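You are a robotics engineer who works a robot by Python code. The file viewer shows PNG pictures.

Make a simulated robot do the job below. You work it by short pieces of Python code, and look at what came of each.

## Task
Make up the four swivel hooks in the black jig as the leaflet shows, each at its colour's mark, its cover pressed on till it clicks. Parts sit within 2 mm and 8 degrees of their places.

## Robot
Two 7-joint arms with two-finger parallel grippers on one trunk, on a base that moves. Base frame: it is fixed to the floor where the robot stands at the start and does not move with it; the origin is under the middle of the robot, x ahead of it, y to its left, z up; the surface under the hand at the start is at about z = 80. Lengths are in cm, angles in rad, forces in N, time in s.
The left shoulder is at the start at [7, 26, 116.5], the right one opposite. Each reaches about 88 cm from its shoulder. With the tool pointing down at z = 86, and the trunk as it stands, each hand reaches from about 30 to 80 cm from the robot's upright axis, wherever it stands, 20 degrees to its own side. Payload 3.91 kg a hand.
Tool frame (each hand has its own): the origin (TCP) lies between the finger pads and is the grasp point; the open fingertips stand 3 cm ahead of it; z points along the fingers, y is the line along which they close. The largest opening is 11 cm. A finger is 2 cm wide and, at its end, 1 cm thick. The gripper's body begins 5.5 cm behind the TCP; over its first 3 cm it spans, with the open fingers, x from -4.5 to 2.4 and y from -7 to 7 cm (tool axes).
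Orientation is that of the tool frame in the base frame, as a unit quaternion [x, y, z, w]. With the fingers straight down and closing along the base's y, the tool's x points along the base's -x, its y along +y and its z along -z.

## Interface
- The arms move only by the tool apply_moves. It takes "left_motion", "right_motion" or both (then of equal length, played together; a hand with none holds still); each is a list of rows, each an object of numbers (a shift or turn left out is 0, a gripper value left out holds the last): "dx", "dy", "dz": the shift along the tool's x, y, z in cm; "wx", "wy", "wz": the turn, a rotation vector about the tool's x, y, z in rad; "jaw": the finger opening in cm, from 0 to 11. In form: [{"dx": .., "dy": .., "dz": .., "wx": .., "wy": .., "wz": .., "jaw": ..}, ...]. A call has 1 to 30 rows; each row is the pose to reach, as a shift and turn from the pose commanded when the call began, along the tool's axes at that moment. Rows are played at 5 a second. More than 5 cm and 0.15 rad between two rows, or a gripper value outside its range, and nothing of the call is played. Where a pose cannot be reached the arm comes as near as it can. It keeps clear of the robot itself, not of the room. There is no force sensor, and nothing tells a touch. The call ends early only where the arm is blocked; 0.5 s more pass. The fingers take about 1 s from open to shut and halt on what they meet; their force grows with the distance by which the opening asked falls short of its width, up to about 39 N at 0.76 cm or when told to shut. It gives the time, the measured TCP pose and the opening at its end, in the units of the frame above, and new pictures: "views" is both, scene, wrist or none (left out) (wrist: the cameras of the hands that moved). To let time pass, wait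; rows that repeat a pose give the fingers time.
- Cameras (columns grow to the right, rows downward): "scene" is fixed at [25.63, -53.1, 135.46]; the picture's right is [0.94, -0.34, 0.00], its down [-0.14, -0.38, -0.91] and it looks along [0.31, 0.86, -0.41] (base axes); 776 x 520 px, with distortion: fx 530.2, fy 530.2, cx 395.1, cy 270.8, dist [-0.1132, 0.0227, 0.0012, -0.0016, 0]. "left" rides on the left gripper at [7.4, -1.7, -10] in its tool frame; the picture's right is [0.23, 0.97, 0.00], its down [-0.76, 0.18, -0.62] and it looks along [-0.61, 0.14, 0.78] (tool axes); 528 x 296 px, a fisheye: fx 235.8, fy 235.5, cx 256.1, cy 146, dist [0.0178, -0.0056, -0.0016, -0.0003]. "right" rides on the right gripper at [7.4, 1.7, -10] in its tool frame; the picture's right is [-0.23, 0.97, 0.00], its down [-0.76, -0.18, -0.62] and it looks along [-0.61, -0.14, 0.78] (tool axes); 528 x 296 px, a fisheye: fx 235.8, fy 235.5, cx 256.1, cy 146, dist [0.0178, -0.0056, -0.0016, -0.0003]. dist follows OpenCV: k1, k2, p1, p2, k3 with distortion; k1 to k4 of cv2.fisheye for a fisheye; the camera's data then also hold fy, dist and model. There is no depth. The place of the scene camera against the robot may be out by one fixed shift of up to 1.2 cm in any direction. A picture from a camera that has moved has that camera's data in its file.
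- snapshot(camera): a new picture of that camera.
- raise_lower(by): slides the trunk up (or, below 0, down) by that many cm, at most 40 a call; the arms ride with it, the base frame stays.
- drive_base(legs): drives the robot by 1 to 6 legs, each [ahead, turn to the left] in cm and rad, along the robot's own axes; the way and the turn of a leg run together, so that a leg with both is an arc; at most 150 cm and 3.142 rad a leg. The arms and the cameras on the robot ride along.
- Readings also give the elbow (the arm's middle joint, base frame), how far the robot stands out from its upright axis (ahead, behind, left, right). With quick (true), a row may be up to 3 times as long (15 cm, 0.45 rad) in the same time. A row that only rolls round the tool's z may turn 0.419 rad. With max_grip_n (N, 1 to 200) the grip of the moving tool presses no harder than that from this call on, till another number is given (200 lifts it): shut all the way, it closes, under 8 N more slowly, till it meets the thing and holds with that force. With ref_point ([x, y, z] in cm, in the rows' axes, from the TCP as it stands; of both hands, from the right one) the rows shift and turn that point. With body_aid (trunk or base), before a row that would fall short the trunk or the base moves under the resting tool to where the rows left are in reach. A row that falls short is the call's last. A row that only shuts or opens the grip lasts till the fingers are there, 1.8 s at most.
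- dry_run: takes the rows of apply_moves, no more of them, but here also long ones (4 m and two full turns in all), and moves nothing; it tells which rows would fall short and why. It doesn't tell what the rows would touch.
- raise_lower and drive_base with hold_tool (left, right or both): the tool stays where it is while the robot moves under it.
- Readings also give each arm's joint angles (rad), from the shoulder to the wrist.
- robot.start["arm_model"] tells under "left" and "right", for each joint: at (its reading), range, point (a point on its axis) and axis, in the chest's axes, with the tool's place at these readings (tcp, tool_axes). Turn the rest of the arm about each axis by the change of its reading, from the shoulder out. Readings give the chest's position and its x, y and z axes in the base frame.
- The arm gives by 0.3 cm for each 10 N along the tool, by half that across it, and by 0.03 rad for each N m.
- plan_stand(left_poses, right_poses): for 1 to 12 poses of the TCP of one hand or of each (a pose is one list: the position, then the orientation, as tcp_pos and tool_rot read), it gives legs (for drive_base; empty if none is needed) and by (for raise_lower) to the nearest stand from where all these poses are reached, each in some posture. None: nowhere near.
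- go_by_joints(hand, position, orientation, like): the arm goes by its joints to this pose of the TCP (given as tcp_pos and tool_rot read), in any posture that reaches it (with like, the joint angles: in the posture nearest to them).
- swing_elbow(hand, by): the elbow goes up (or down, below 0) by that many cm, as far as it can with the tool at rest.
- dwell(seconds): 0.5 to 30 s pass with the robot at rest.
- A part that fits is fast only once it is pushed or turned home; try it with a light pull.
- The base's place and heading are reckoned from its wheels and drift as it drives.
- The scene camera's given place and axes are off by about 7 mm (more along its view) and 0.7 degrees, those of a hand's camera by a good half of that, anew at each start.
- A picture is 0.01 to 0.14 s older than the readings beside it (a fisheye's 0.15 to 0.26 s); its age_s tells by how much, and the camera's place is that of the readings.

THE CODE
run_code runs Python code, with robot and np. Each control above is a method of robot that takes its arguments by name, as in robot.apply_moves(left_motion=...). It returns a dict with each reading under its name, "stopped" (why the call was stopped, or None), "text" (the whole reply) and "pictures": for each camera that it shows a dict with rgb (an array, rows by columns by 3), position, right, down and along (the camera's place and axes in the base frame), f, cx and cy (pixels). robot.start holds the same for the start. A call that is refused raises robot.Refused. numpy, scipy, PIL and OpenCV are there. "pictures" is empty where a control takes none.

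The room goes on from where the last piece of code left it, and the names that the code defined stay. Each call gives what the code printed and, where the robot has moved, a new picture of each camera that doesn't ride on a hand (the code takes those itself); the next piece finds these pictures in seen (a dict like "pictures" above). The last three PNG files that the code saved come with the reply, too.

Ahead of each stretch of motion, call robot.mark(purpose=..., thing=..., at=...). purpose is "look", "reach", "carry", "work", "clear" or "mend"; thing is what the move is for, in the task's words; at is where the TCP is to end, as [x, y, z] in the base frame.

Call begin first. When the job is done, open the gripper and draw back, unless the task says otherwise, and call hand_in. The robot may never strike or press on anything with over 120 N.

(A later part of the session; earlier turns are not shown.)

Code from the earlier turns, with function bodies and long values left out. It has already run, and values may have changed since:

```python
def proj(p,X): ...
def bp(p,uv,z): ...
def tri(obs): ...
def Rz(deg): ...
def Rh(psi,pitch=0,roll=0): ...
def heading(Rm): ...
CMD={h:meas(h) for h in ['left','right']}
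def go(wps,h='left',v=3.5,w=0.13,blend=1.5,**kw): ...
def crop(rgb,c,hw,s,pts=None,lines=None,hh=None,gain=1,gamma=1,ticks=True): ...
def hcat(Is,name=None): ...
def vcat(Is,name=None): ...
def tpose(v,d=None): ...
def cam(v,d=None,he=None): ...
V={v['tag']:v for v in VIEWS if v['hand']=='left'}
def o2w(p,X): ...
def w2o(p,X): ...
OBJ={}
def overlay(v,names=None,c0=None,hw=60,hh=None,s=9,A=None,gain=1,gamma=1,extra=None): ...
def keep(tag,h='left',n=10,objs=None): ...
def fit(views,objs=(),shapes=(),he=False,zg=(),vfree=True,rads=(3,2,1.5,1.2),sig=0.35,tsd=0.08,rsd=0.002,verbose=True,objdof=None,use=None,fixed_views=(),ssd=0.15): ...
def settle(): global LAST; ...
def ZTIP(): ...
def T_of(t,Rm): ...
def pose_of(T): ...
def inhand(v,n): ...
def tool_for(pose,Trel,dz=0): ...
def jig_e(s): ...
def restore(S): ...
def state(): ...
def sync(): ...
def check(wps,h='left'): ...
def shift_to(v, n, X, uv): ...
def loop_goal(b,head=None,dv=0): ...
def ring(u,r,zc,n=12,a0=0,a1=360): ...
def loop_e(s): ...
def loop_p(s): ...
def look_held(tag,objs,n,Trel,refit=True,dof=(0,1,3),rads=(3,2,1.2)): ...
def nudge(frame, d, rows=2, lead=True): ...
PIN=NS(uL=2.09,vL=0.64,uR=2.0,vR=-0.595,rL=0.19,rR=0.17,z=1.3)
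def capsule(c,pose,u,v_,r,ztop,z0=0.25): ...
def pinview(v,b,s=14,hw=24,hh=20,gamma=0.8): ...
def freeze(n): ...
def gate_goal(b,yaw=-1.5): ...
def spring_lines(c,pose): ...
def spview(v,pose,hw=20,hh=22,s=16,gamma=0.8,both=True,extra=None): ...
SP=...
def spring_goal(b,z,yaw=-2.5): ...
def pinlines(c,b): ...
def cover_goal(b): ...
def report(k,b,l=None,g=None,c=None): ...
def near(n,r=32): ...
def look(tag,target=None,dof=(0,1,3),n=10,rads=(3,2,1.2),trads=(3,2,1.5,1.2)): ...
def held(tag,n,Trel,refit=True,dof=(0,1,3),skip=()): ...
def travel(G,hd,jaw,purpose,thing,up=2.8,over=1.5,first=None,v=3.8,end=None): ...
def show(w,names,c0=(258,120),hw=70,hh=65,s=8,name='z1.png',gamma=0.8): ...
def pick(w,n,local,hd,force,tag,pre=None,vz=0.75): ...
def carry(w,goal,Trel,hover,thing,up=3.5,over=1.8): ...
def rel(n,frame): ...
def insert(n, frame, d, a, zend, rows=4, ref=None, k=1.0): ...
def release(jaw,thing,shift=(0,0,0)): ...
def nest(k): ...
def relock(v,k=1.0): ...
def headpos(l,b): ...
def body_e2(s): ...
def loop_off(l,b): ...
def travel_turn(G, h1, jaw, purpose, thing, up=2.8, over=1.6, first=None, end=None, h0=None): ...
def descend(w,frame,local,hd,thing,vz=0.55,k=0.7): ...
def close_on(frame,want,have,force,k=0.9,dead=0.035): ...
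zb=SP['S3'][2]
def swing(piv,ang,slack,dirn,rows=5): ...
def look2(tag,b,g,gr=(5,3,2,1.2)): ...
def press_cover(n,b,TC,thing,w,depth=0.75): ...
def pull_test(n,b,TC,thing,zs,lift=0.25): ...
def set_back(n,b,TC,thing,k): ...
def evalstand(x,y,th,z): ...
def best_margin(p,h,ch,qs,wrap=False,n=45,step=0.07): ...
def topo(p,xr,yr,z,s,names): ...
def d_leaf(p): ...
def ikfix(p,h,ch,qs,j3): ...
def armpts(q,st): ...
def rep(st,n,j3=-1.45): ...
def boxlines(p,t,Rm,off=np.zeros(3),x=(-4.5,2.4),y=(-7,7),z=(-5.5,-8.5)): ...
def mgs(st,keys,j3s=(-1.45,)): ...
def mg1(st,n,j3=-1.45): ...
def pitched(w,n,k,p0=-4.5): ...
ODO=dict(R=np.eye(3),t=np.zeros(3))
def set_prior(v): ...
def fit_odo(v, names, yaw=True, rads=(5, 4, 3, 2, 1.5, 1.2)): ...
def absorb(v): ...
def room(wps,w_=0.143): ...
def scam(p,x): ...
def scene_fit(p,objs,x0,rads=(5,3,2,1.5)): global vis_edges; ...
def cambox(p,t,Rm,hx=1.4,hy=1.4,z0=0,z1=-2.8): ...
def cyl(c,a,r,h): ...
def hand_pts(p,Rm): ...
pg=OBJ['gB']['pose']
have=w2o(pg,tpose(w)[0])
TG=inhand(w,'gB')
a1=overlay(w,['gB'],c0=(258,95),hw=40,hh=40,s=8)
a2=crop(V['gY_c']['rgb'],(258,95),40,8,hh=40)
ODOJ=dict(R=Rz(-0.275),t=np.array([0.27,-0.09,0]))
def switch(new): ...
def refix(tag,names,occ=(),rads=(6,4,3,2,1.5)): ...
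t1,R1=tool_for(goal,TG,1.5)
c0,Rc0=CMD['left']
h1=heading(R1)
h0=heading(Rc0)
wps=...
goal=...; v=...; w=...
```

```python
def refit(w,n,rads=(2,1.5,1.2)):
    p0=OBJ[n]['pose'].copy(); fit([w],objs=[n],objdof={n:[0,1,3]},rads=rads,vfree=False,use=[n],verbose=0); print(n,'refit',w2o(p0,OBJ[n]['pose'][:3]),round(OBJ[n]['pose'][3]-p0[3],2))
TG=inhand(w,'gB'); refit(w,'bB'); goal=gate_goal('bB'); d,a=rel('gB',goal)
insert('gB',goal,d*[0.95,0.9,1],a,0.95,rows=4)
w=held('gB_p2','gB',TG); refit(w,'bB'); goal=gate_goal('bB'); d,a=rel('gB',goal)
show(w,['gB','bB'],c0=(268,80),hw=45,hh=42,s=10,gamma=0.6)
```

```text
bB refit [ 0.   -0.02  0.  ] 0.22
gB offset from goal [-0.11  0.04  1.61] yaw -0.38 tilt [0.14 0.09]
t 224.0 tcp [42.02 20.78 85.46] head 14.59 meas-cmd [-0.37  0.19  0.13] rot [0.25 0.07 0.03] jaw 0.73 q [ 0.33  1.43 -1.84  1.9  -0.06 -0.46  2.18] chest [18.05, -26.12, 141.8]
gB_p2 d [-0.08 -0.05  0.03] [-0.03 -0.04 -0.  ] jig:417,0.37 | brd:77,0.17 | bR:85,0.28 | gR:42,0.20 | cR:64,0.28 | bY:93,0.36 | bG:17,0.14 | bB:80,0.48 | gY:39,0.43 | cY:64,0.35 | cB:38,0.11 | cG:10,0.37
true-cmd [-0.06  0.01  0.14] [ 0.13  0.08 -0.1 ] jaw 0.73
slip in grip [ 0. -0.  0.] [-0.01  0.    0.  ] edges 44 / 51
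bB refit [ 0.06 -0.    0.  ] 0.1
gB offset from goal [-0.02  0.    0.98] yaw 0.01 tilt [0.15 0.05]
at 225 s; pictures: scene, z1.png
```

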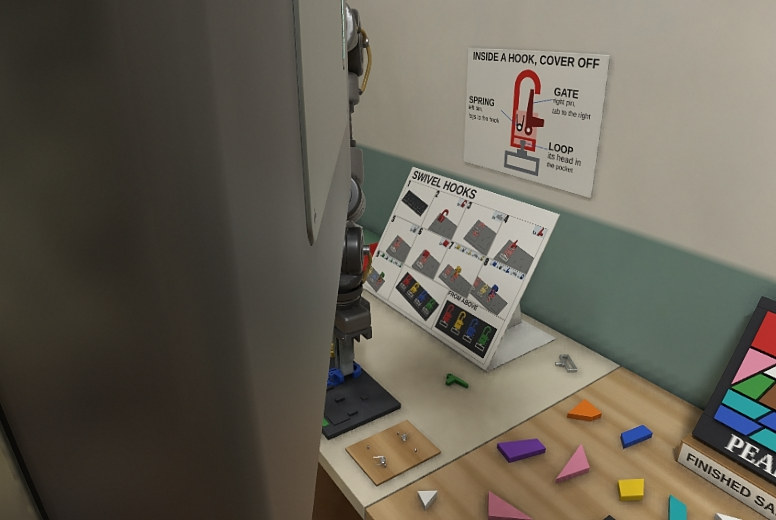

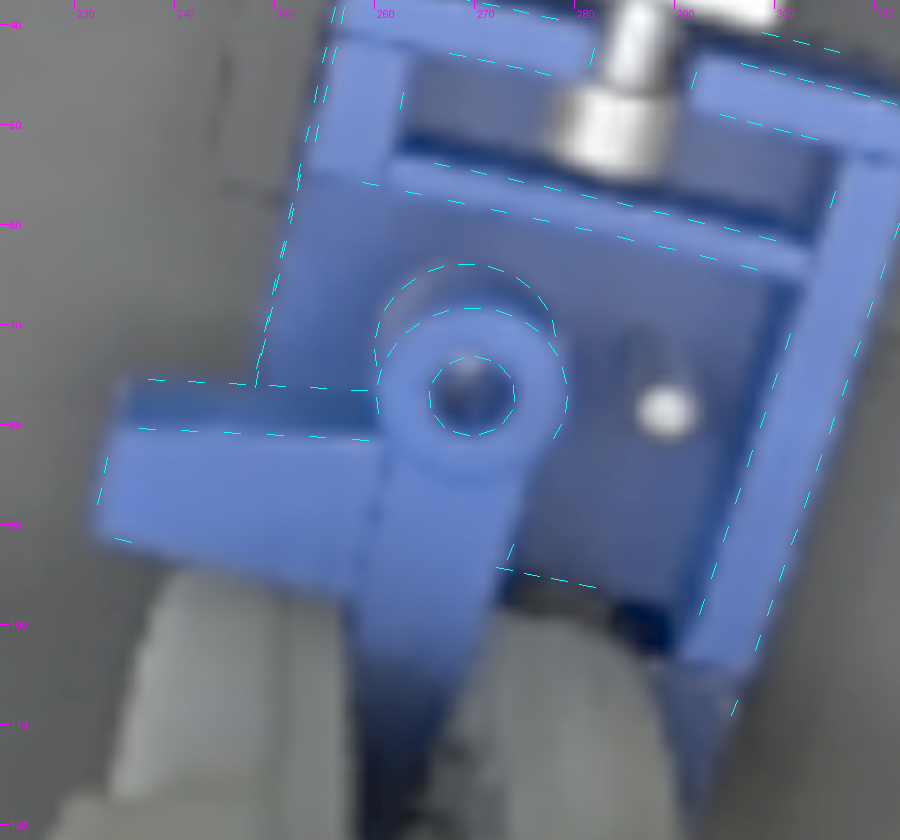

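```python
nudge(goal,[0.0,0.0,-0.88],rows=4,lead=False); settle()
w=held('gB_p3','gB',TG); refit(w,'bB'); goal=gate_goal('bB'); d,a=rel('gB',goal)
if d[2]<0.25:
    release(1.1,'blue gate',shift=Rz(goal[3])@np.array([0,-0.06,-min(0.12,max(0,d[2]-0.03))]))
    OBJ['gB']['pose']=gate_goal('bB').copy(); OBJ['gB']['zg']='floor'
    w=look2('gB_r','bB','gB',gr=(3,2,1.2)); report(2,'bB','l2','gB')
show(w,['gB','bB'],c0=(262,100),hw=62,hh=62,s=8,gamma=0.6)
```

```text
t 225.6 tcp [41.98 20.97 84.5 ] head 14.59 meas-cmd [-0.41  0.38  0.05] rot [0.24 0.18 0.03] jaw 0.73 q [ 0.32  1.4  -1.84  1.86 -0.06 -0.45  2.19] chest [18.0, -26.13, 141.81]
gB_p3 d [ 0.01 -0.12  0.  ] [-0.03  0.01  0.03] jig:394,0.35 | brd:73,0.20 | bR:82,0.31 | gR:51,0.21 | cR:67,0.19 | bY:93,0.37 | bB:92,0.34 | gY:40,0.47 | cY:68,0.49 | cB:38,0.12
true-cmd [-0.    0.    0.07] [ 0.09  0.18 -0.13] jaw 0.73
slip in grip [-0.   -0.01  0.  ] [0.23 0.   0.  ] edges 44 / 51
bB refit [0.01 0.   0.  ] -0.06
gB offset from goal [ 0.03 -0.03  0.04] yaw 0.29 tilt [0.13 0.15]
t 226.7 tcp [42.13 20.72 84.56] head 14.59 meas-cmd [-0.27  0.19  0.11] rot [0.24 0.18 0.03] jaw 1.11 q [ 0.32  1.4  -1.84  1.86 -0.06 -0.46  2.19] chest [18.04, -26.14, 141.71]
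gB_r d [-0.04 -0.03 -0.04] [-0.04  0.02  0.05] jig:390,0.34 | brd:71,0.20 | bR:83,0.31 | gR:45,0.18 | cR:66,0.18 | bY:96,0.31 | gY:41,0.32 | cY:68,0.49 | cB:38,0.14
bB edges 97 / 102
gB edges 49 / 62
body in nest [ 0.   -0.06  0.  ] 0.1
loop head [ 0.66 -0.01  0.25] -0.5
gate [ 2.04 -0.64  0.3 ] -1.2
at 227 s; pictures: scene, z1.png
```

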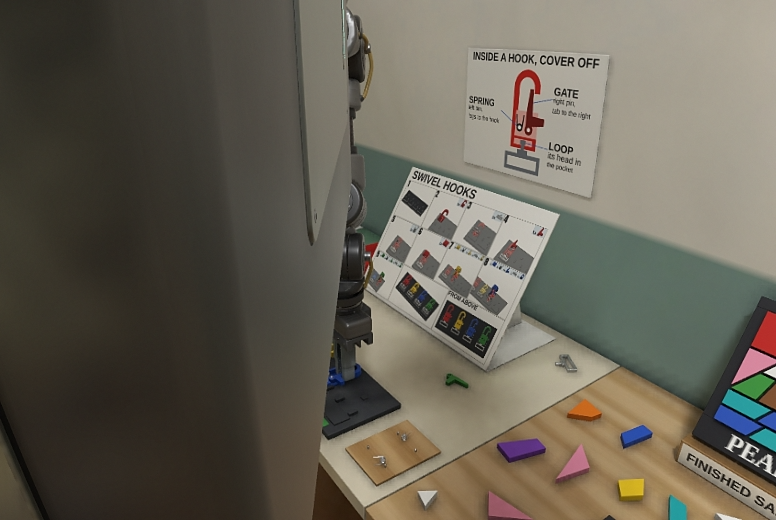

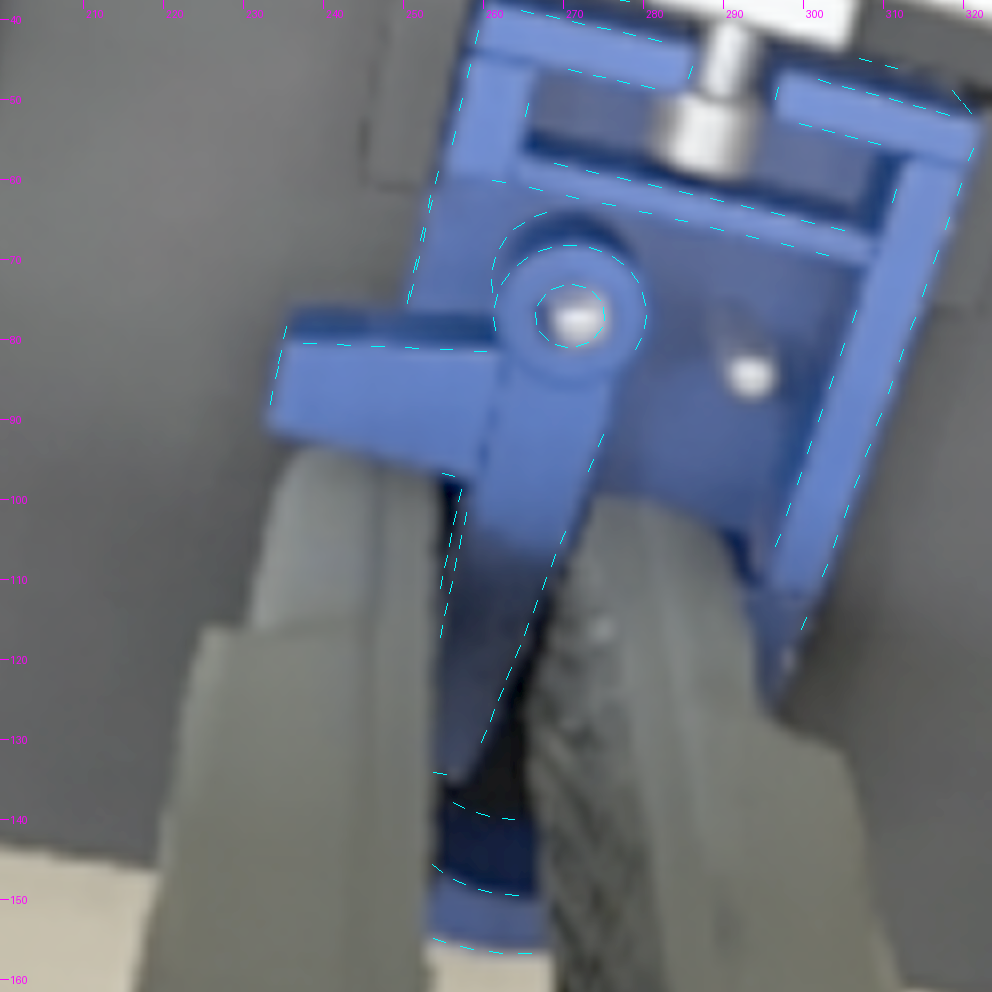

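```python
ims=[]
for t in ['s1_h','S3_h','S3_g']:
    v=V[t]; c=cam(v); row=[]
    for X,sp in [((46.7,4.3,80.9),SP['S2']),((42.3,0.0,80.9),SP['S4'])]:
        c0=np.round(proj(c,np.array(X))); row.append(crop(v['rgb'],c0,26,12,hh=20,gamma=0.8,lines=spring_lines(c,sp)))
    ims.append(hcat(row))
vcat(ims).save('z1.png')
```

```text
at 227 s; pictures: z1.png
```

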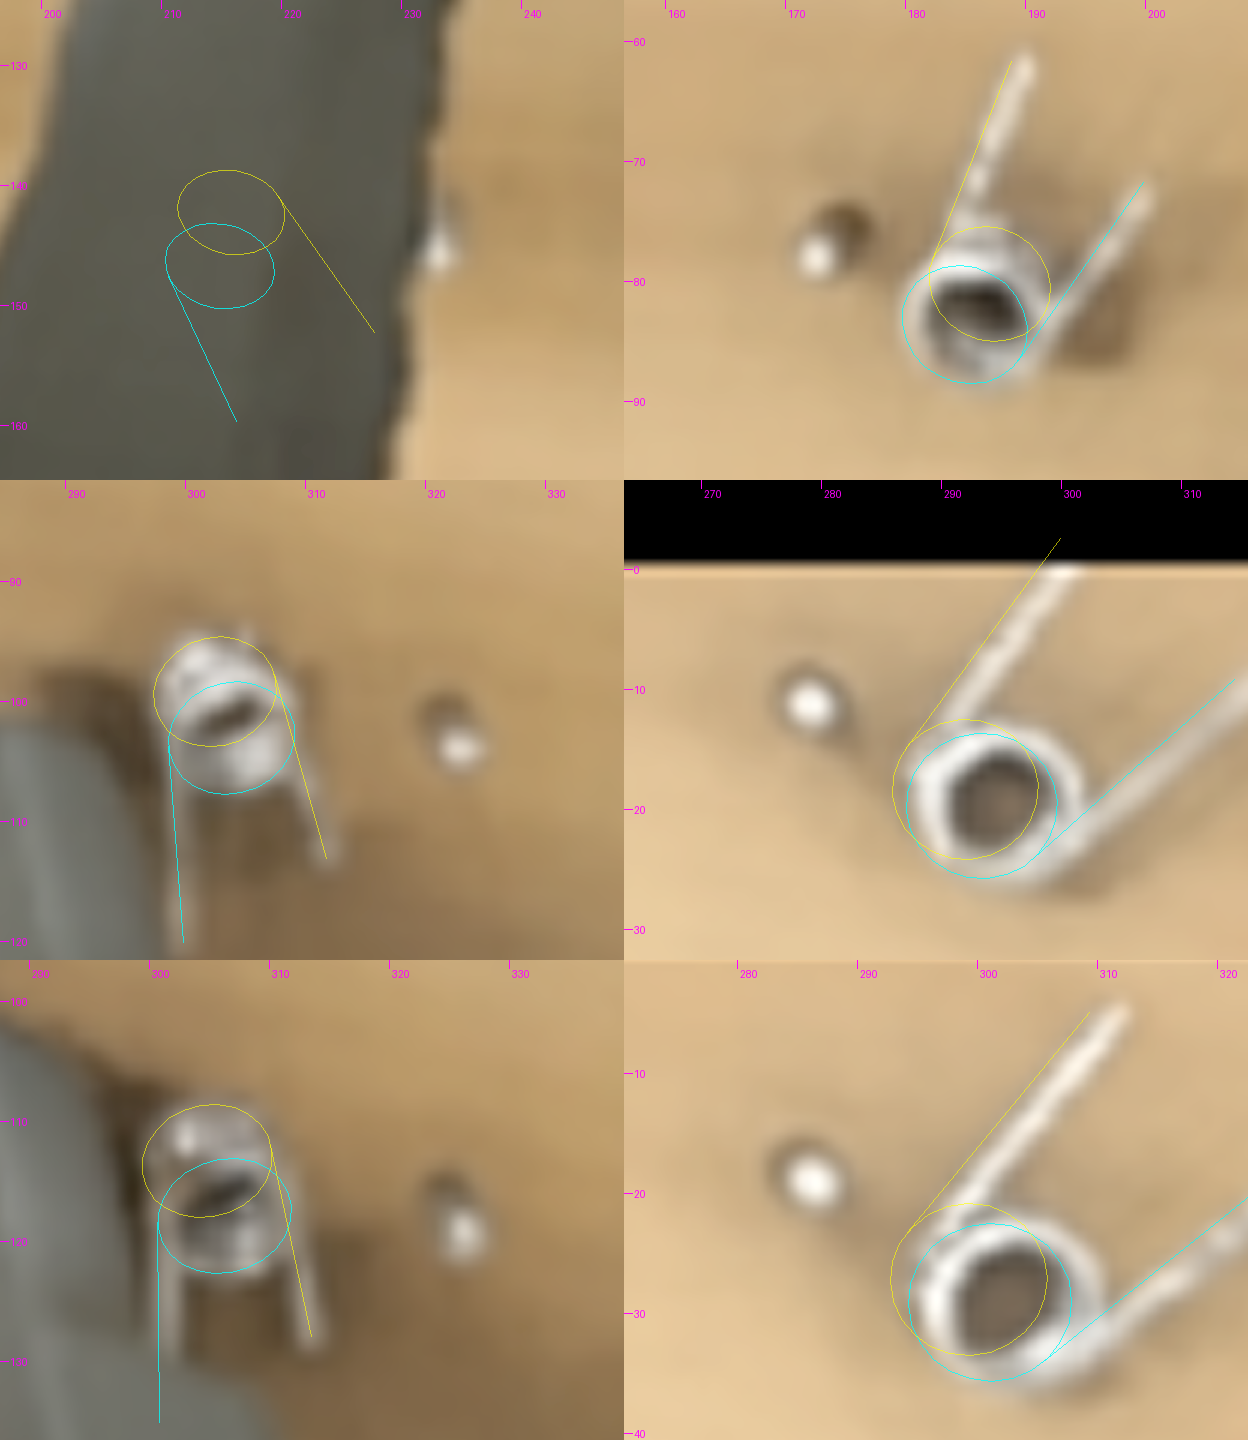

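```python
c1,c2,c3=[cam(V[t]) for t in ['s1_h','S3_h','S3_g']]
P2,e=tri([(c1,(233.2,145.7)),(c2,(322.8,104.0)),(c3,(326.2,119.3))]); print(P2,P2[2]-zb,e)
P4,e=tri([(c1,(172.7,78.0)),(c2,(279.1,11.2)),(c3,(286.4,19.0))]); print(P4,P4[2]-zb,e)
print('peg feet',bp(c2,(321.7,101.2),zb),bp(c3,(324.7,115.9),zb),bp(c1,(175.0,75.7),zb))
C4,e=tri([(c1,(185.4,83.8)),(c2,(294.2,19.8)),(c3,(302.5,29.4))]); print('S4 coil top',C4,C4[2]-zb,e)
SP['S4'][:2]=bp(c2,(294.2,19.8),zb+0.6)[:2]; SP['S4'][3]=168
for s,Pg in (('S2',P2),('S4',P4)):
    d=Pg[:2]-SP[s][:2]; print(s,SP[s],'peg dist',np.hypot(*d),'bearing',np.degrees(np.arctan2(d[1],d[0])))
```

```text
[46.36  5.01 81.06] 0.40583714921925207 [array([-0.06, -0.12]), array([0.14, 0.06]), array([-0.09,  0.08])]
[42.49 -0.61 81.12] 0.4655309406978887 [array([0.05, 0.08]), array([ 0.12, -0.03]), array([-0.17, -0.09])]
peg feet [46.35  5.02 80.66] [46.35  5.01 80.66] [42.51 -0.59 80.66]
S4 coil top [42.5   0.34 81.32] 0.6604259780371251 [array([0.01, 0.05]), array([0.23, 0.02]), array([-0.25, -0.1 ])]
S2 [46.86  3.71 80.66 42.    0.    0.  ] peg dist 1.3948283729178168 bearing 111.074217108791
S4 [ 42.51   0.35  80.66 168.     0.     0.  ] peg dist 0.9547664447364963 bearing -91.21669021412755
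at 227 s; pictures: none, as the robot has not moved
```

```python
w=V['gB_r']; relock(w)
sp=SP['S2']; hd=-2.0; fr=np.array([*sp[:3],hd,0,0]); G=o2w(fr,[0.75,0.0,1.3+ZTIP()]); c0,Rc0=CMD['left']
wps=[(c0+[0,0,1.4],Rc0,None,0.9),(c0+[0,0,3.0],Rc0,None,1.8),(G+[0,0,1.8],hd,1.7,3.8),(G,hd,None,1.4)]
if check(wps):
    robot.mark(purpose='reach',thing='spring',at=(G-[0,0,0.97]).tolist())
    go(wps,max_grip_n=200); settle()
    v=refix('S2_h0',['jig','brd','bB'],rads=(5,4,3,2,1.5))
    w=look('S2_h'); print(w2o(fr,tpose(w)[0]),heading(tpose(w)[1]))
    c=cam(w); pegl=lambda c,Pg:[(proj(c,np.array([[Pg[0],Pg[1],zb],Pg])),(0,255,0,255))]
    spview(w,SP['S2'],hw=28,hh=26,s=13,extra=pegl(c,P2)).save('z1.png')
```

```text
t 229.6 tcp [47.47  4.   84.87] head -1.60 meas-cmd [-0.14  0.32  0.04] rot [-0.12 -0.11  0.4 ] jaw 1.7 q [ 0.55  1.11 -1.73  2.03 -0.59 -0.79  2.35] chest [18.16, -26.2, 141.81]
odo fit [-0.02 -0.01 -0.05] [ 0.  0. -0.] [('jig', 201), ('brd', 54), ('bB', 122)]
ODO [ 0.25 -0.03  0.  ] -0.27221645274662315
S2_h d [-0.03 -0.   -0.04] [-0.08 -0.04 -0.1 ] jig:192,0.28 | brd:55,0.25 | bY:12,0.51 | bB:102,0.23 | gB:81,0.26
true-cmd [0.06 0.07 0.02] [-0.2  -0.17  0.08] jaw 1.7
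[0.81 0.07 4.2 ] -1.9201131510141811
at 230 s; pictures: scene, z1.png
```

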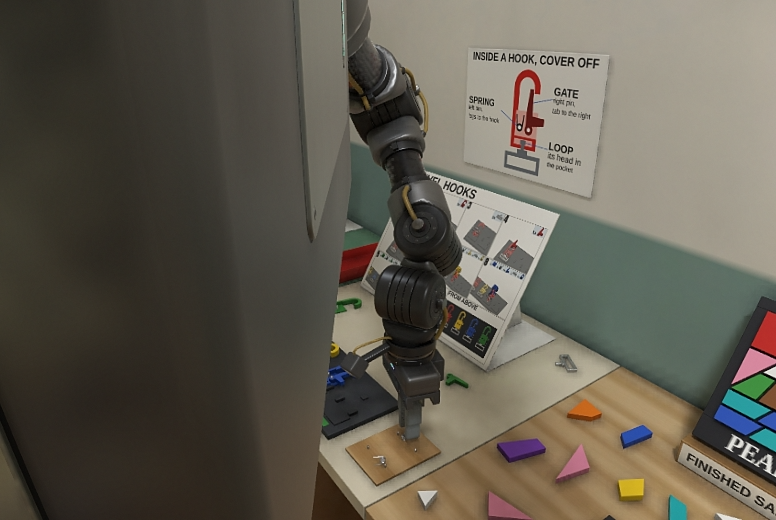

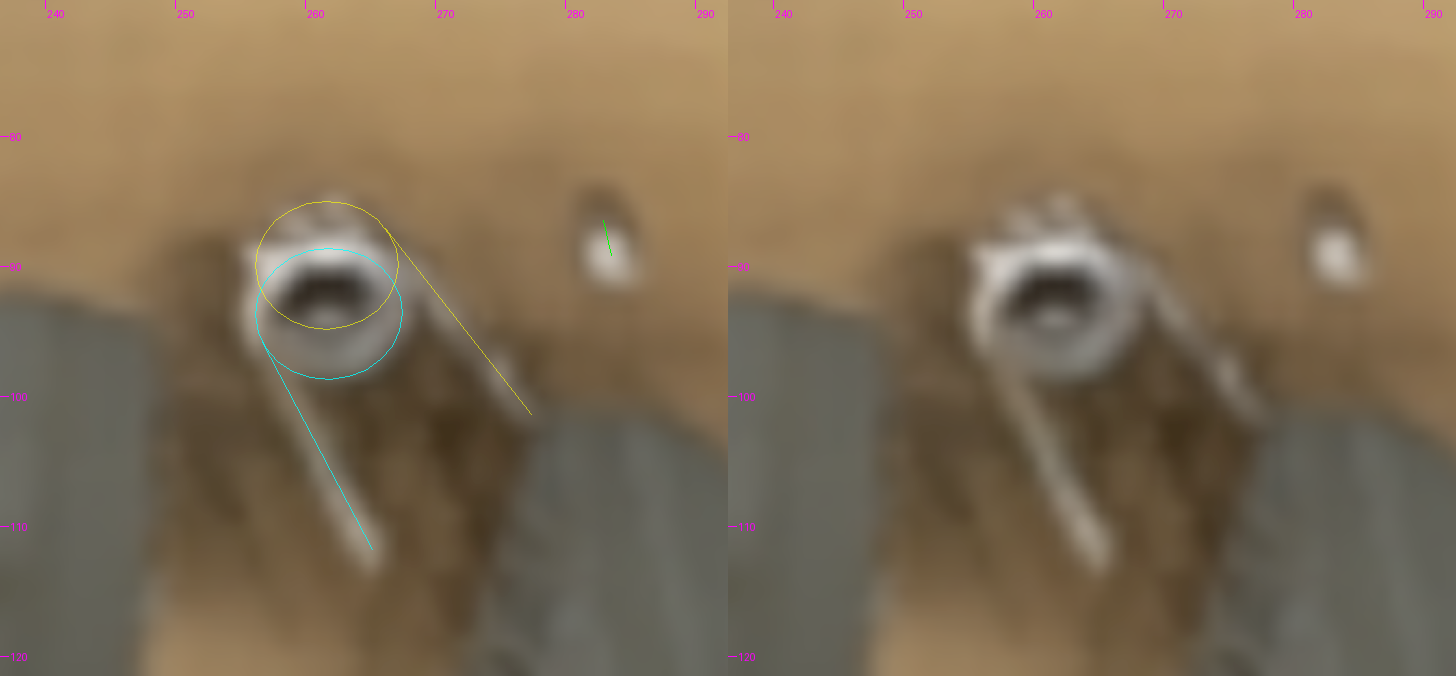

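```python
descend(w,fr,[0.75,0.0,0.33],hd,'spring',vz=0.5)
w=look('S2_g'); have=w2o(fr,tpose(w)[0]); print(have,have[2]-ZTIP(),heading(tpose(w)[1]),'peg in tool',tpose(w)[1].T@(P2-tpose(w)[0]))
spview(w,SP['S2'],hw=28,hh=26,s=13,extra=pegl(cam(w),P2)).save('z1.png')
```

```text
t 231.0 tcp [47.27  4.09 83.91] head -1.49 meas-cmd [-0.34  0.41  0.05] rot [-0.12 -0.11  0.51] jaw 1.7 q [ 0.53  1.1  -1.74  2.   -0.56 -0.79  2.33] chest [18.2, -26.24, 141.81]
S2_g d [-0.04 -0.06 -0.06] [-0.06 -0.09 -0.11] jig:196,0.34 | brd:52,0.16 | bY:6,0.67 | bB:74,0.14 | gB:79,0.27
true-cmd [-0.08  0.01  0.03] [-0.2  -0.16  0.1 ] jaw 1.7
[0.67 0.   3.24] 0.36387986780539894 -1.8982407029678208 peg in tool [1.22 1.29 2.83]
at 232 s; pictures: scene, z1.png
```

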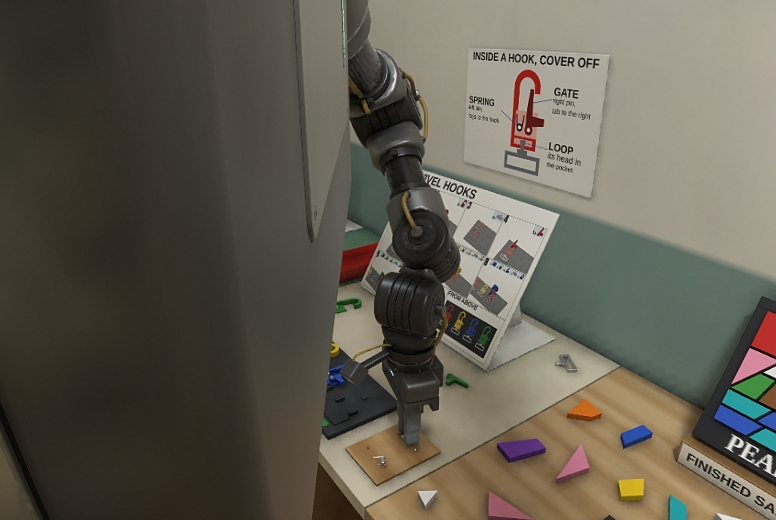

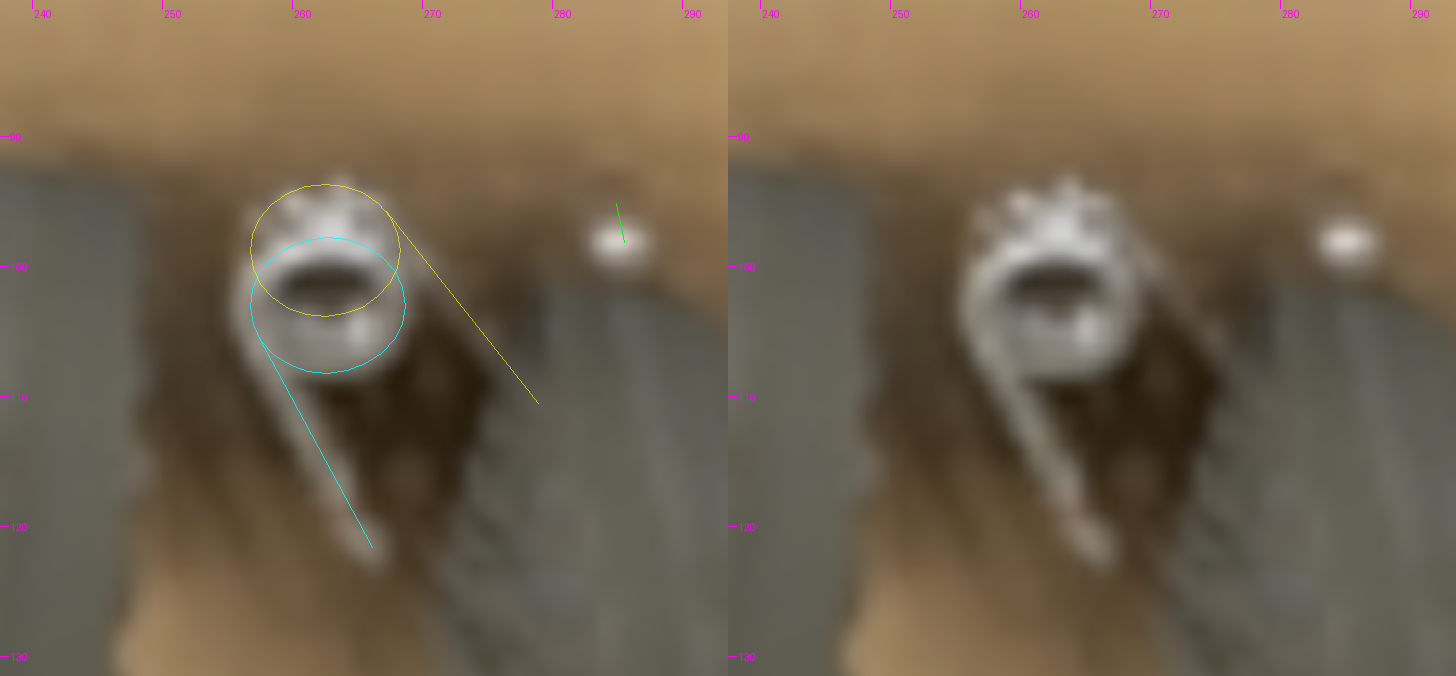

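```python
close_on(fr,have,have,8)
w=look('S2_c'); have=w2o(fr,tpose(w)[0]); print(have,have[2]-ZTIP(),heading(tpose(w)[1]))
def TSof(x,y,z,psi):
    T_=np.eye(4); T_[:3,:3]=Rh(0).T@Rz(psi); T_[:3,3]=[x,y,z]; return T_
TS3=TSof(0.67,0.0,3.24,36); ps=pose_of(T_of(*tpose(w))@TS3); print(ps)
spview(w,ps,hw=20,hh=22,s=17,gamma=0.65).save('z1.png')
```

```text
t 232.8 tcp [47.11  4.02 83.92] head -1.49 meas-cmd [-0.5   0.34  0.06] rot [-0.23 -0.11  0.51] jaw 0.68 q [ 0.53  1.1  -1.74  2.   -0.56 -0.79  2.33] chest [18.18, -26.25, 141.81]
S2_c d [ 0.06 -0.05 -0.07] [-0.06 -0.08 -0.11] jig:196,0.35 | brd:52,0.18 | bY:6,0.70 | bB:78,0.18 | gB:81,0.27
true-cmd [-0.14  0.01  0.01] [-0.25 -0.15  0.09] jaw 0.68
[0.61 0.01 3.22] 0.3441280861819864 -1.9146449344698124
[46.81  3.71 80.64 34.08 -0.3   0.02]
at 233 s; pictures: scene, z1.png
```

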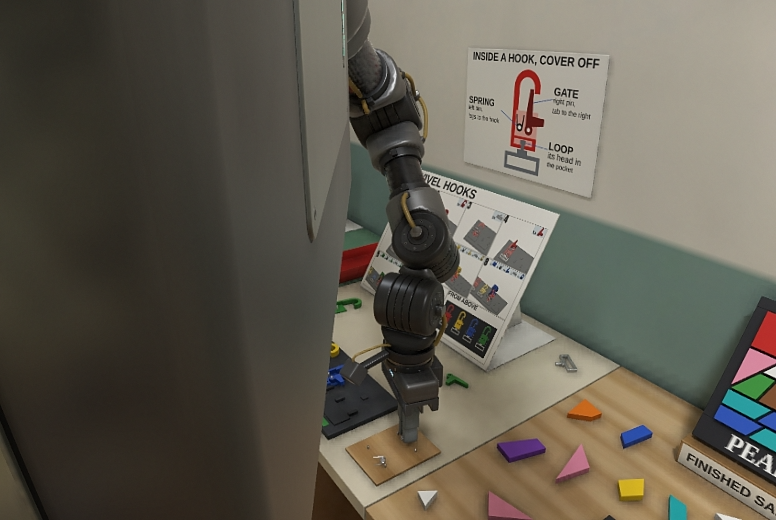

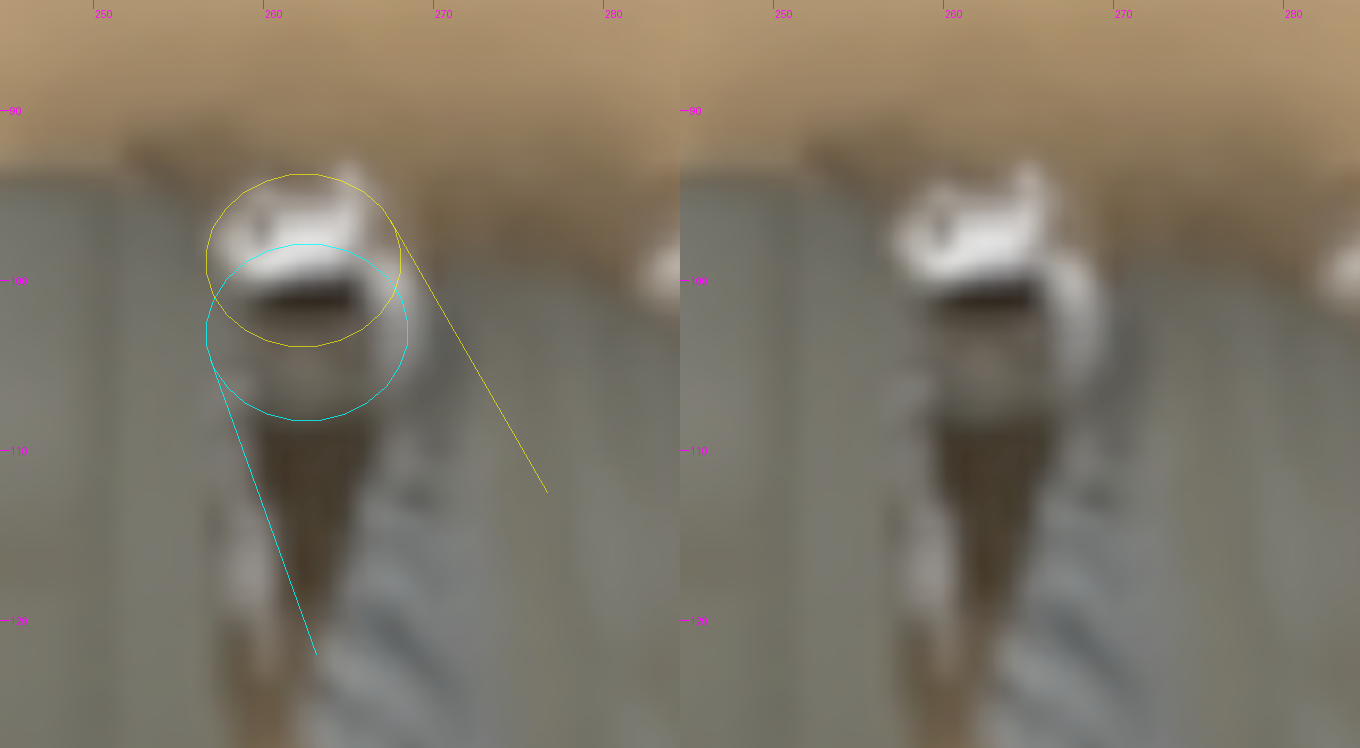

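```python
TS3=TSof(0.66,0.02,3.22,28)
relock(w); ODOB=dict(R=ODO['R'].copy(),t=ODO['t'].copy())
goal=spring_goal('bB',1.75,-1.5); t1,R1=tool_for(goal,TS3,0); print(goal,t1,heading(R1))
ok=travel(t1,R1,None,'carry','spring',up=3.2,over=1.5,first=0.9,end=t1-[0,0,0.65])
w=look('S2_o'); refit(w,'bB')
ps=pose_of(T_of(*tpose(w))@TS3); pb=OBJ['bB']['pose']; print('spring in body',w2o(pb,ps[:3]),ps[3]-pb[3],'pin',PIN.uL,PIN.vL)
spview(w,ps,hw=20,hh=24,s=17,gamma=0.65,extra=pinlines(cam(w),'bB')).save('z1.png')
```

```text
[39.7  21.16 82.9  13.93  0.    0.  ] [40.33 20.98 86.12] -14.068571274506104
t 235.7 tcp [39.97 21.28 86.09] head -13.67 meas-cmd [-0.36  0.3  -0.03] rot [ 0.34 -0.04  0.4 ] jaw 0.68 q [ 0.25  1.44 -1.83  1.93  0.01 -0.48  1.65] chest [18.21, -26.25, 141.81]
S2_o d [-0.05 -0.1  -0.03] [ 0.05 -0.01  0.01] jig:376,0.39 | brd:116,0.58 | bR:86,0.29 | gR:41,0.30 | cR:62,0.16 | bY:84,0.31 | bG:129,0.15 | bB:91,0.21 | gY:38,0.46 | cY:44,0.18 | gB:12,0.71
true-cmd [ 0.05 -0.08  0.02] [ 0.33 -0.04  0.17] jaw 0.68
bB refit [ 0. -0.  0.] 0.01
spring in body [2.13 0.57 1.77] -1.3406134072901086 pin 2.1 0.645
at 236 s; pictures: scene, z1.png
```

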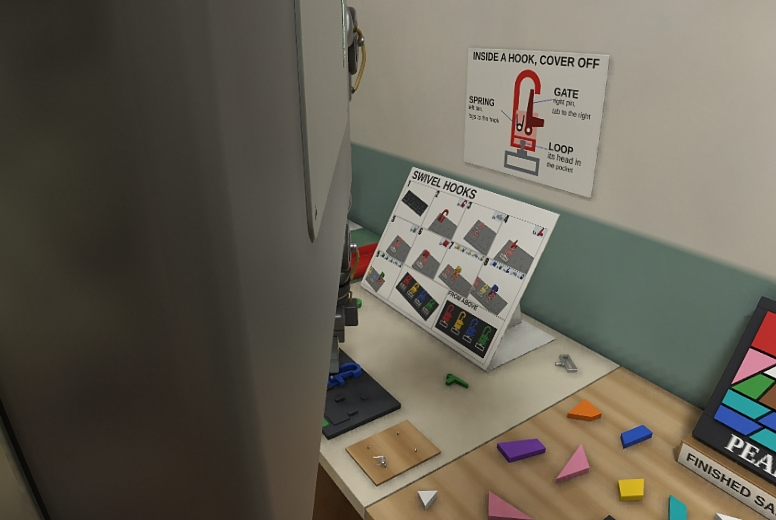

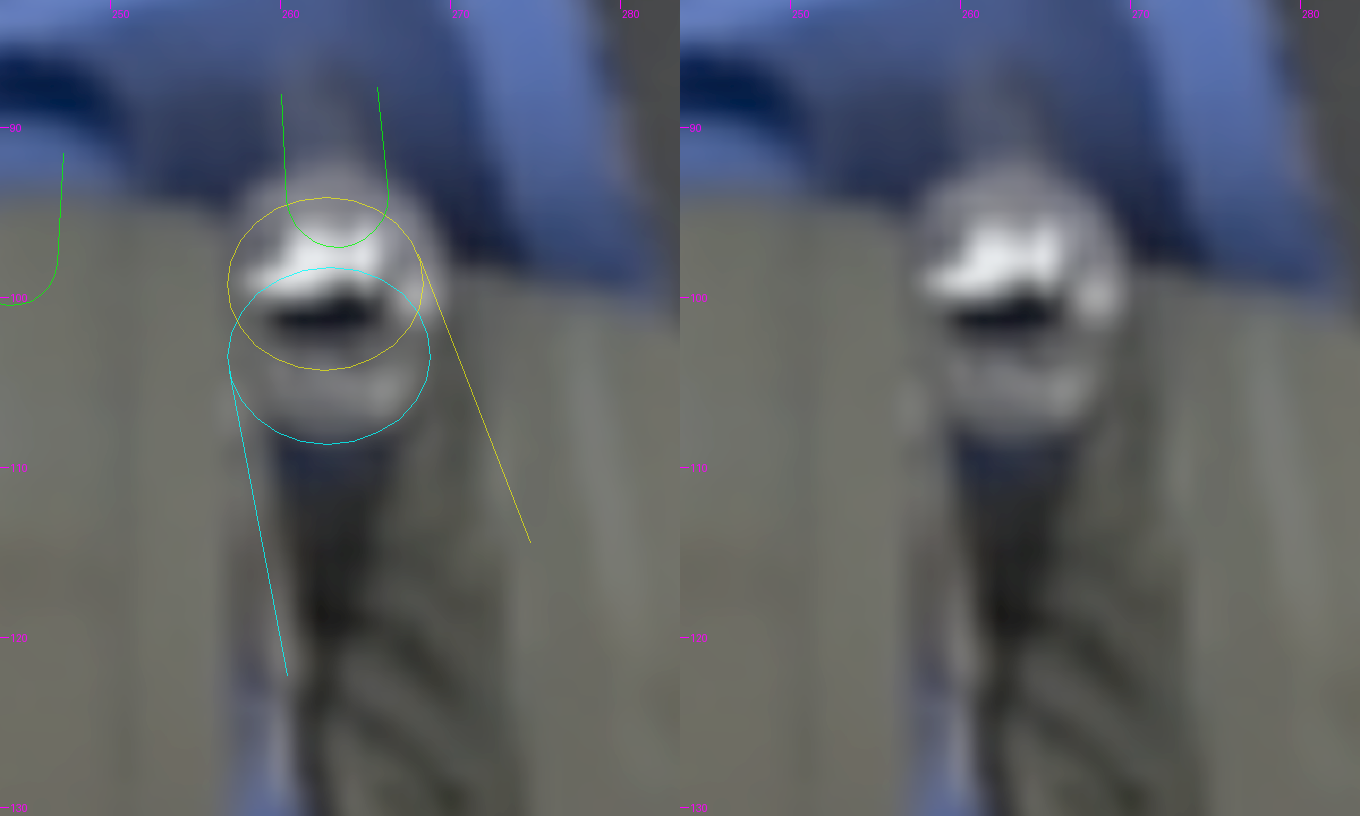

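```python
TS3=TSof(0.68,0.025,3.22,27.7); ps=pose_of(T_of(*tpose(w))@TS3); e=np.array([PIN.uL,PIN.vL,1.11])-w2o(pb,ps[:3]); print(e)
robot.mark(purpose='carry',thing='spring',at=(CMD['left'][0]+[0,0,e[2]]).tolist())
nudge(pb,[e[0]+0.01,e[1]*0.9,e[2]],rows=4); settle()
w=look('S2_i'); refit(w,'bB'); pb=OBJ['bB']['pose']
ps=pose_of(T_of(*tpose(w))@TS3); print('spring in body',w2o(pb,ps[:3]),ps[3]-pb[3],'tips',w2o(pb,tpose(w)[0])[2]-ZTIP())
spview(w,ps,hw=20,hh=24,s=17,gamma=0.65,extra=pinlines(cam(w),'bB')).save('z1.png')
```

```text
[-0.01  0.06 -0.66]
t 237.3 tcp [39.92 21.33 85.38] head -13.67 meas-cmd [-0.4   0.3  -0.08] rot [ 0.33 -0.16  0.4 ] jaw 0.68 q [ 0.25  1.42 -1.83  1.9   0.01 -0.48  1.65] chest [18.18, -26.23, 141.81]
S2_i d [ 0.02 -0.08  0.08] [0.07 0.03 0.03] jig:372,0.45 | brd:106,0.60 | bR:87,0.29 | gR:41,0.28 | cR:62,0.20 | bY:88,0.39 | bG:140,0.12 | bB:68,0.22 | gY:39,0.25 | cY:44,0.32 | gB:6,0.33
true-cmd [ 0.06 -0.08  0.01] [ 0.34 -0.04  0.2 ] jaw 0.68
bB refit [-0.    0.01  0.  ] 0.01
spring in body [2.13 0.64 1.11] -1.617225955906978 tips 1.4507452552015012
at 238 s; pictures: scene, z1.png
```

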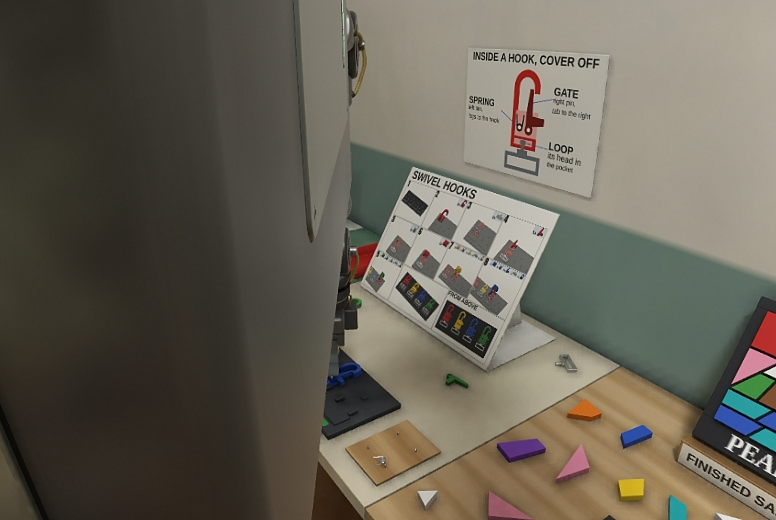

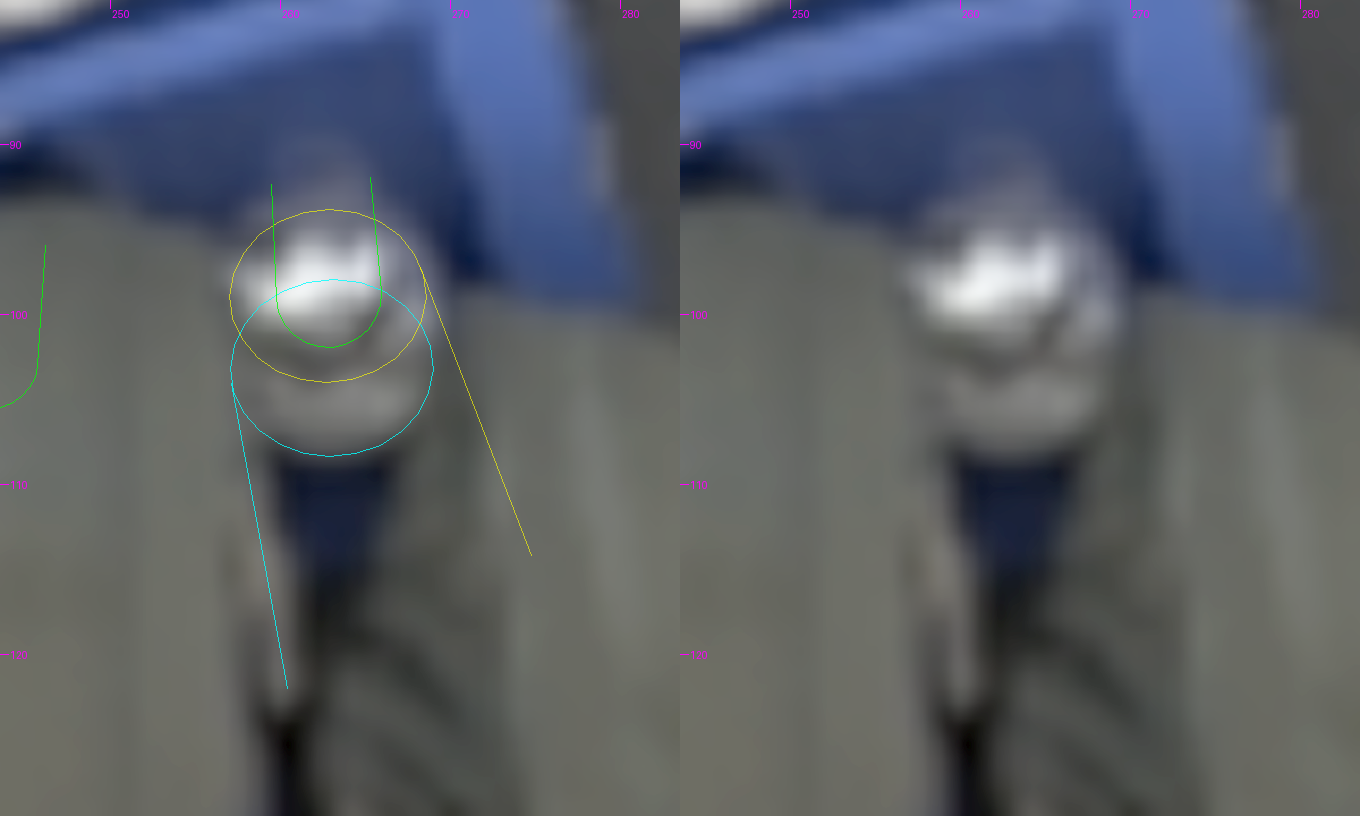

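```python
release(2.2,'spring')
w=look('S2_r'); refit(w,'bB'); report(2,'bB','l2','gB')
spview(w,spring_goal('bB',0.28,0),hw=22,hh=24,s=16,gamma=0.6,extra=pinlines(cam(w),'bB')).save('z1.png')
```

```text
t 238.6 tcp [40.01 21.22 85.63] head -13.67 meas-cmd [-0.31  0.19  0.17] rot [ 0.34 -0.04  0.4 ] jaw 2.2 q [ 0.25  1.43 -1.83  1.91  0.01 -0.48  1.65] chest [18.18, -26.24, 141.81]
S2_r d [-0.03 -0.06 -0.01] [0.06 0.04 0.03] jig:387,0.46 | brd:106,0.56 | bR:85,0.27 | gR:41,0.26 | cR:64,0.21 | bY:84,0.35 | bG:139,0.11 | bB:110,0.27 | gY:37,0.51 | cY:44,0.30 | gB:26,0.44
true-cmd [ 0.06 -0.12  0.05] [ 0.33 -0.04  0.2 ] jaw 2.2
bB refit [ 0. -0.  0.] 0.01
body in nest [ 0.01 -0.06  0.  ] 0.1
loop head [ 0.66 -0.01  0.25] -0.6
gate [ 2.03 -0.64  0.3 ] -1.2
at 239 s; pictures: scene, z1.png
```

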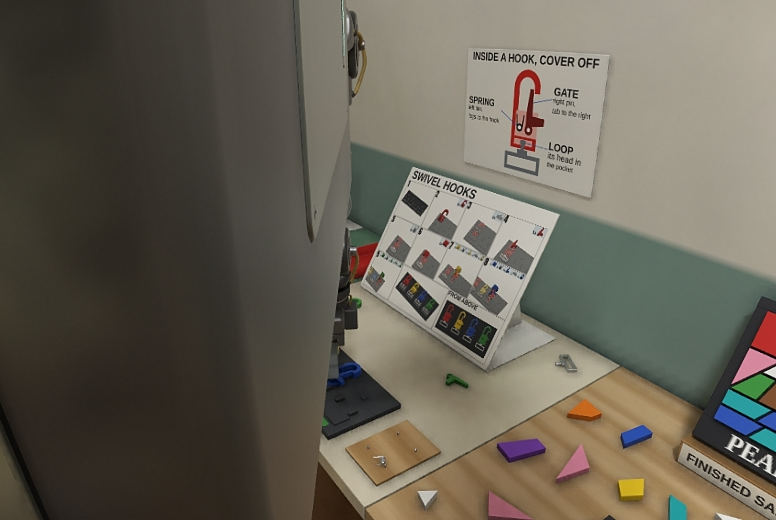

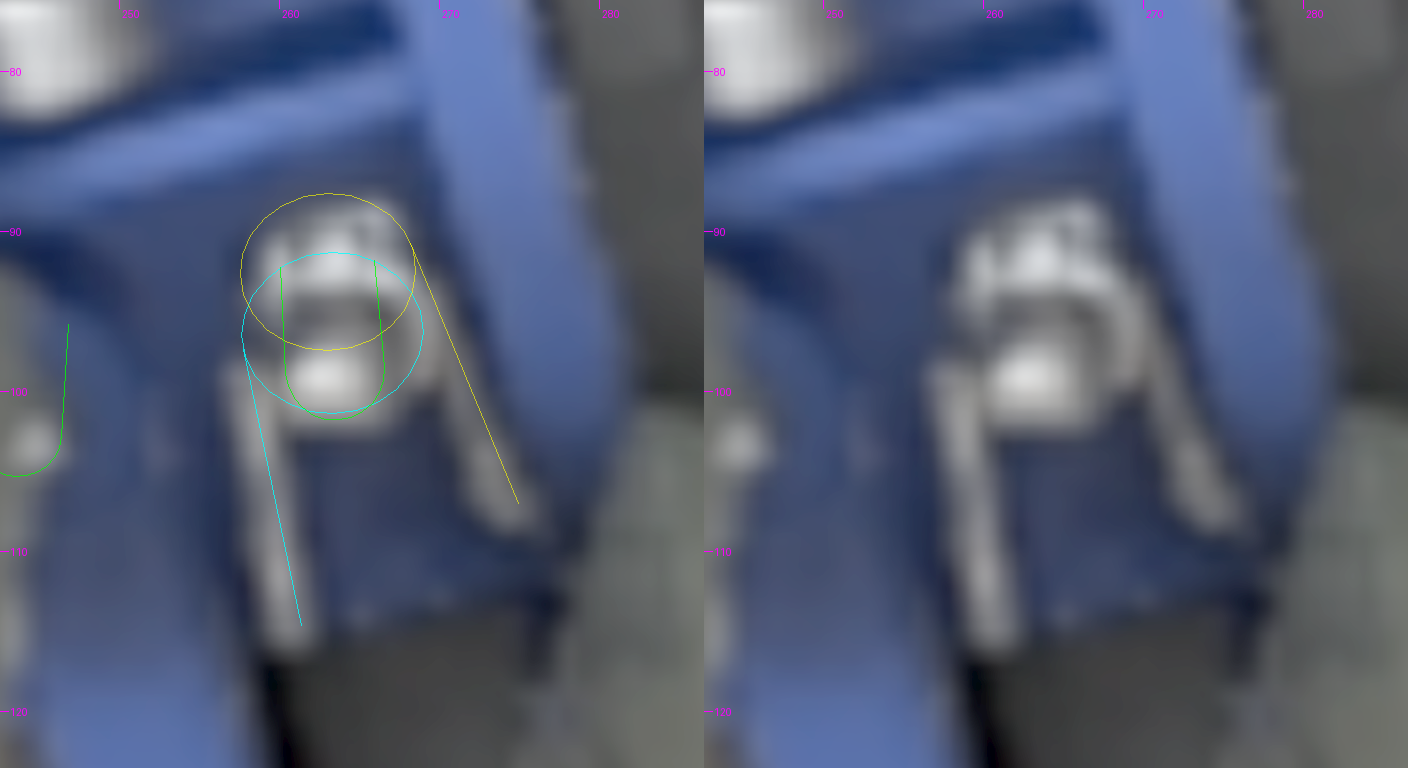

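```python
relock(w); pc=OBJ['cB']['pose']; G=o2w(pc,[1.3,0,ZTIP()+1.0]); hd=pc[3]
c0,Rc0=CMD['left']; h0=heading(Rc0)
wps=[(c0+[0,0,0.8],Rc0,None,0.9),(c0+[0,0,2.2],h0+3,None,1.8),(G+[0,0,1.7],hd-2,4.5,3.8),(G,hd,None,1.4)]
if check(wps):
    robot.mark(purpose='reach',thing='blue cover',at=(G-[0,0,1.27]).tolist())
    go(wps,w=0.143,max_grip_n=200); settle()
    v=refix('cB_h0',['jig','cB','cG','cR','bG'],rads=(6,4,3,2,1.5))
    w=look('cB_h','cB'); pc=OBJ['cB']['pose']; print(w2o(pc,tpose(w)[0]),heading(tpose(w)[1])-pc[3])
    show(w,['cB','cG','cR','bR','jig'],c0=(220,95),hw=150,hh=90,s=4)
```

```text
t 242.3 tcp [33.74 49.83 85.64] head 15.40 meas-cmd [-0.36  0.48 -0.03] rot [0.1  0.13 0.17] jaw 4.46 q [-0.24  1.25 -1.98  0.77  0.66  0.33  2.53] chest [17.97, -26.13, 142.07]
odo fit [-0.07 -0.15 -0.07] [0. 0. 0.] [('jig', 133), ('cB', 88), ('cG', 62), ('cR', 65)]
ODO [ 0.19 -0.18  0.  ] -0.26917354192272314
cB_h d [-0.01 -0.01 -0.08] [0.05 0.03 0.18] jig:108,0.30 | bR:87,0.31 | gR:28,0.32 | cR:65,0.25 | bY:57,0.30 | gY:7,0.27 | cY:4,0.85 | cG:62,0.39
true-cmd [ 0.05  0.04 -0.04] [0.18 0.25 0.15] jaw 4.46
cB [32.83 48.98 81.79 15.2   0.    0.  ] moved [-0.02 -0.02  0.  ] -0.03 edges 87 / 92
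[1.38 0.05 3.83] 0.17775327428075904
at 243 s; pictures: scene, z1.png
```

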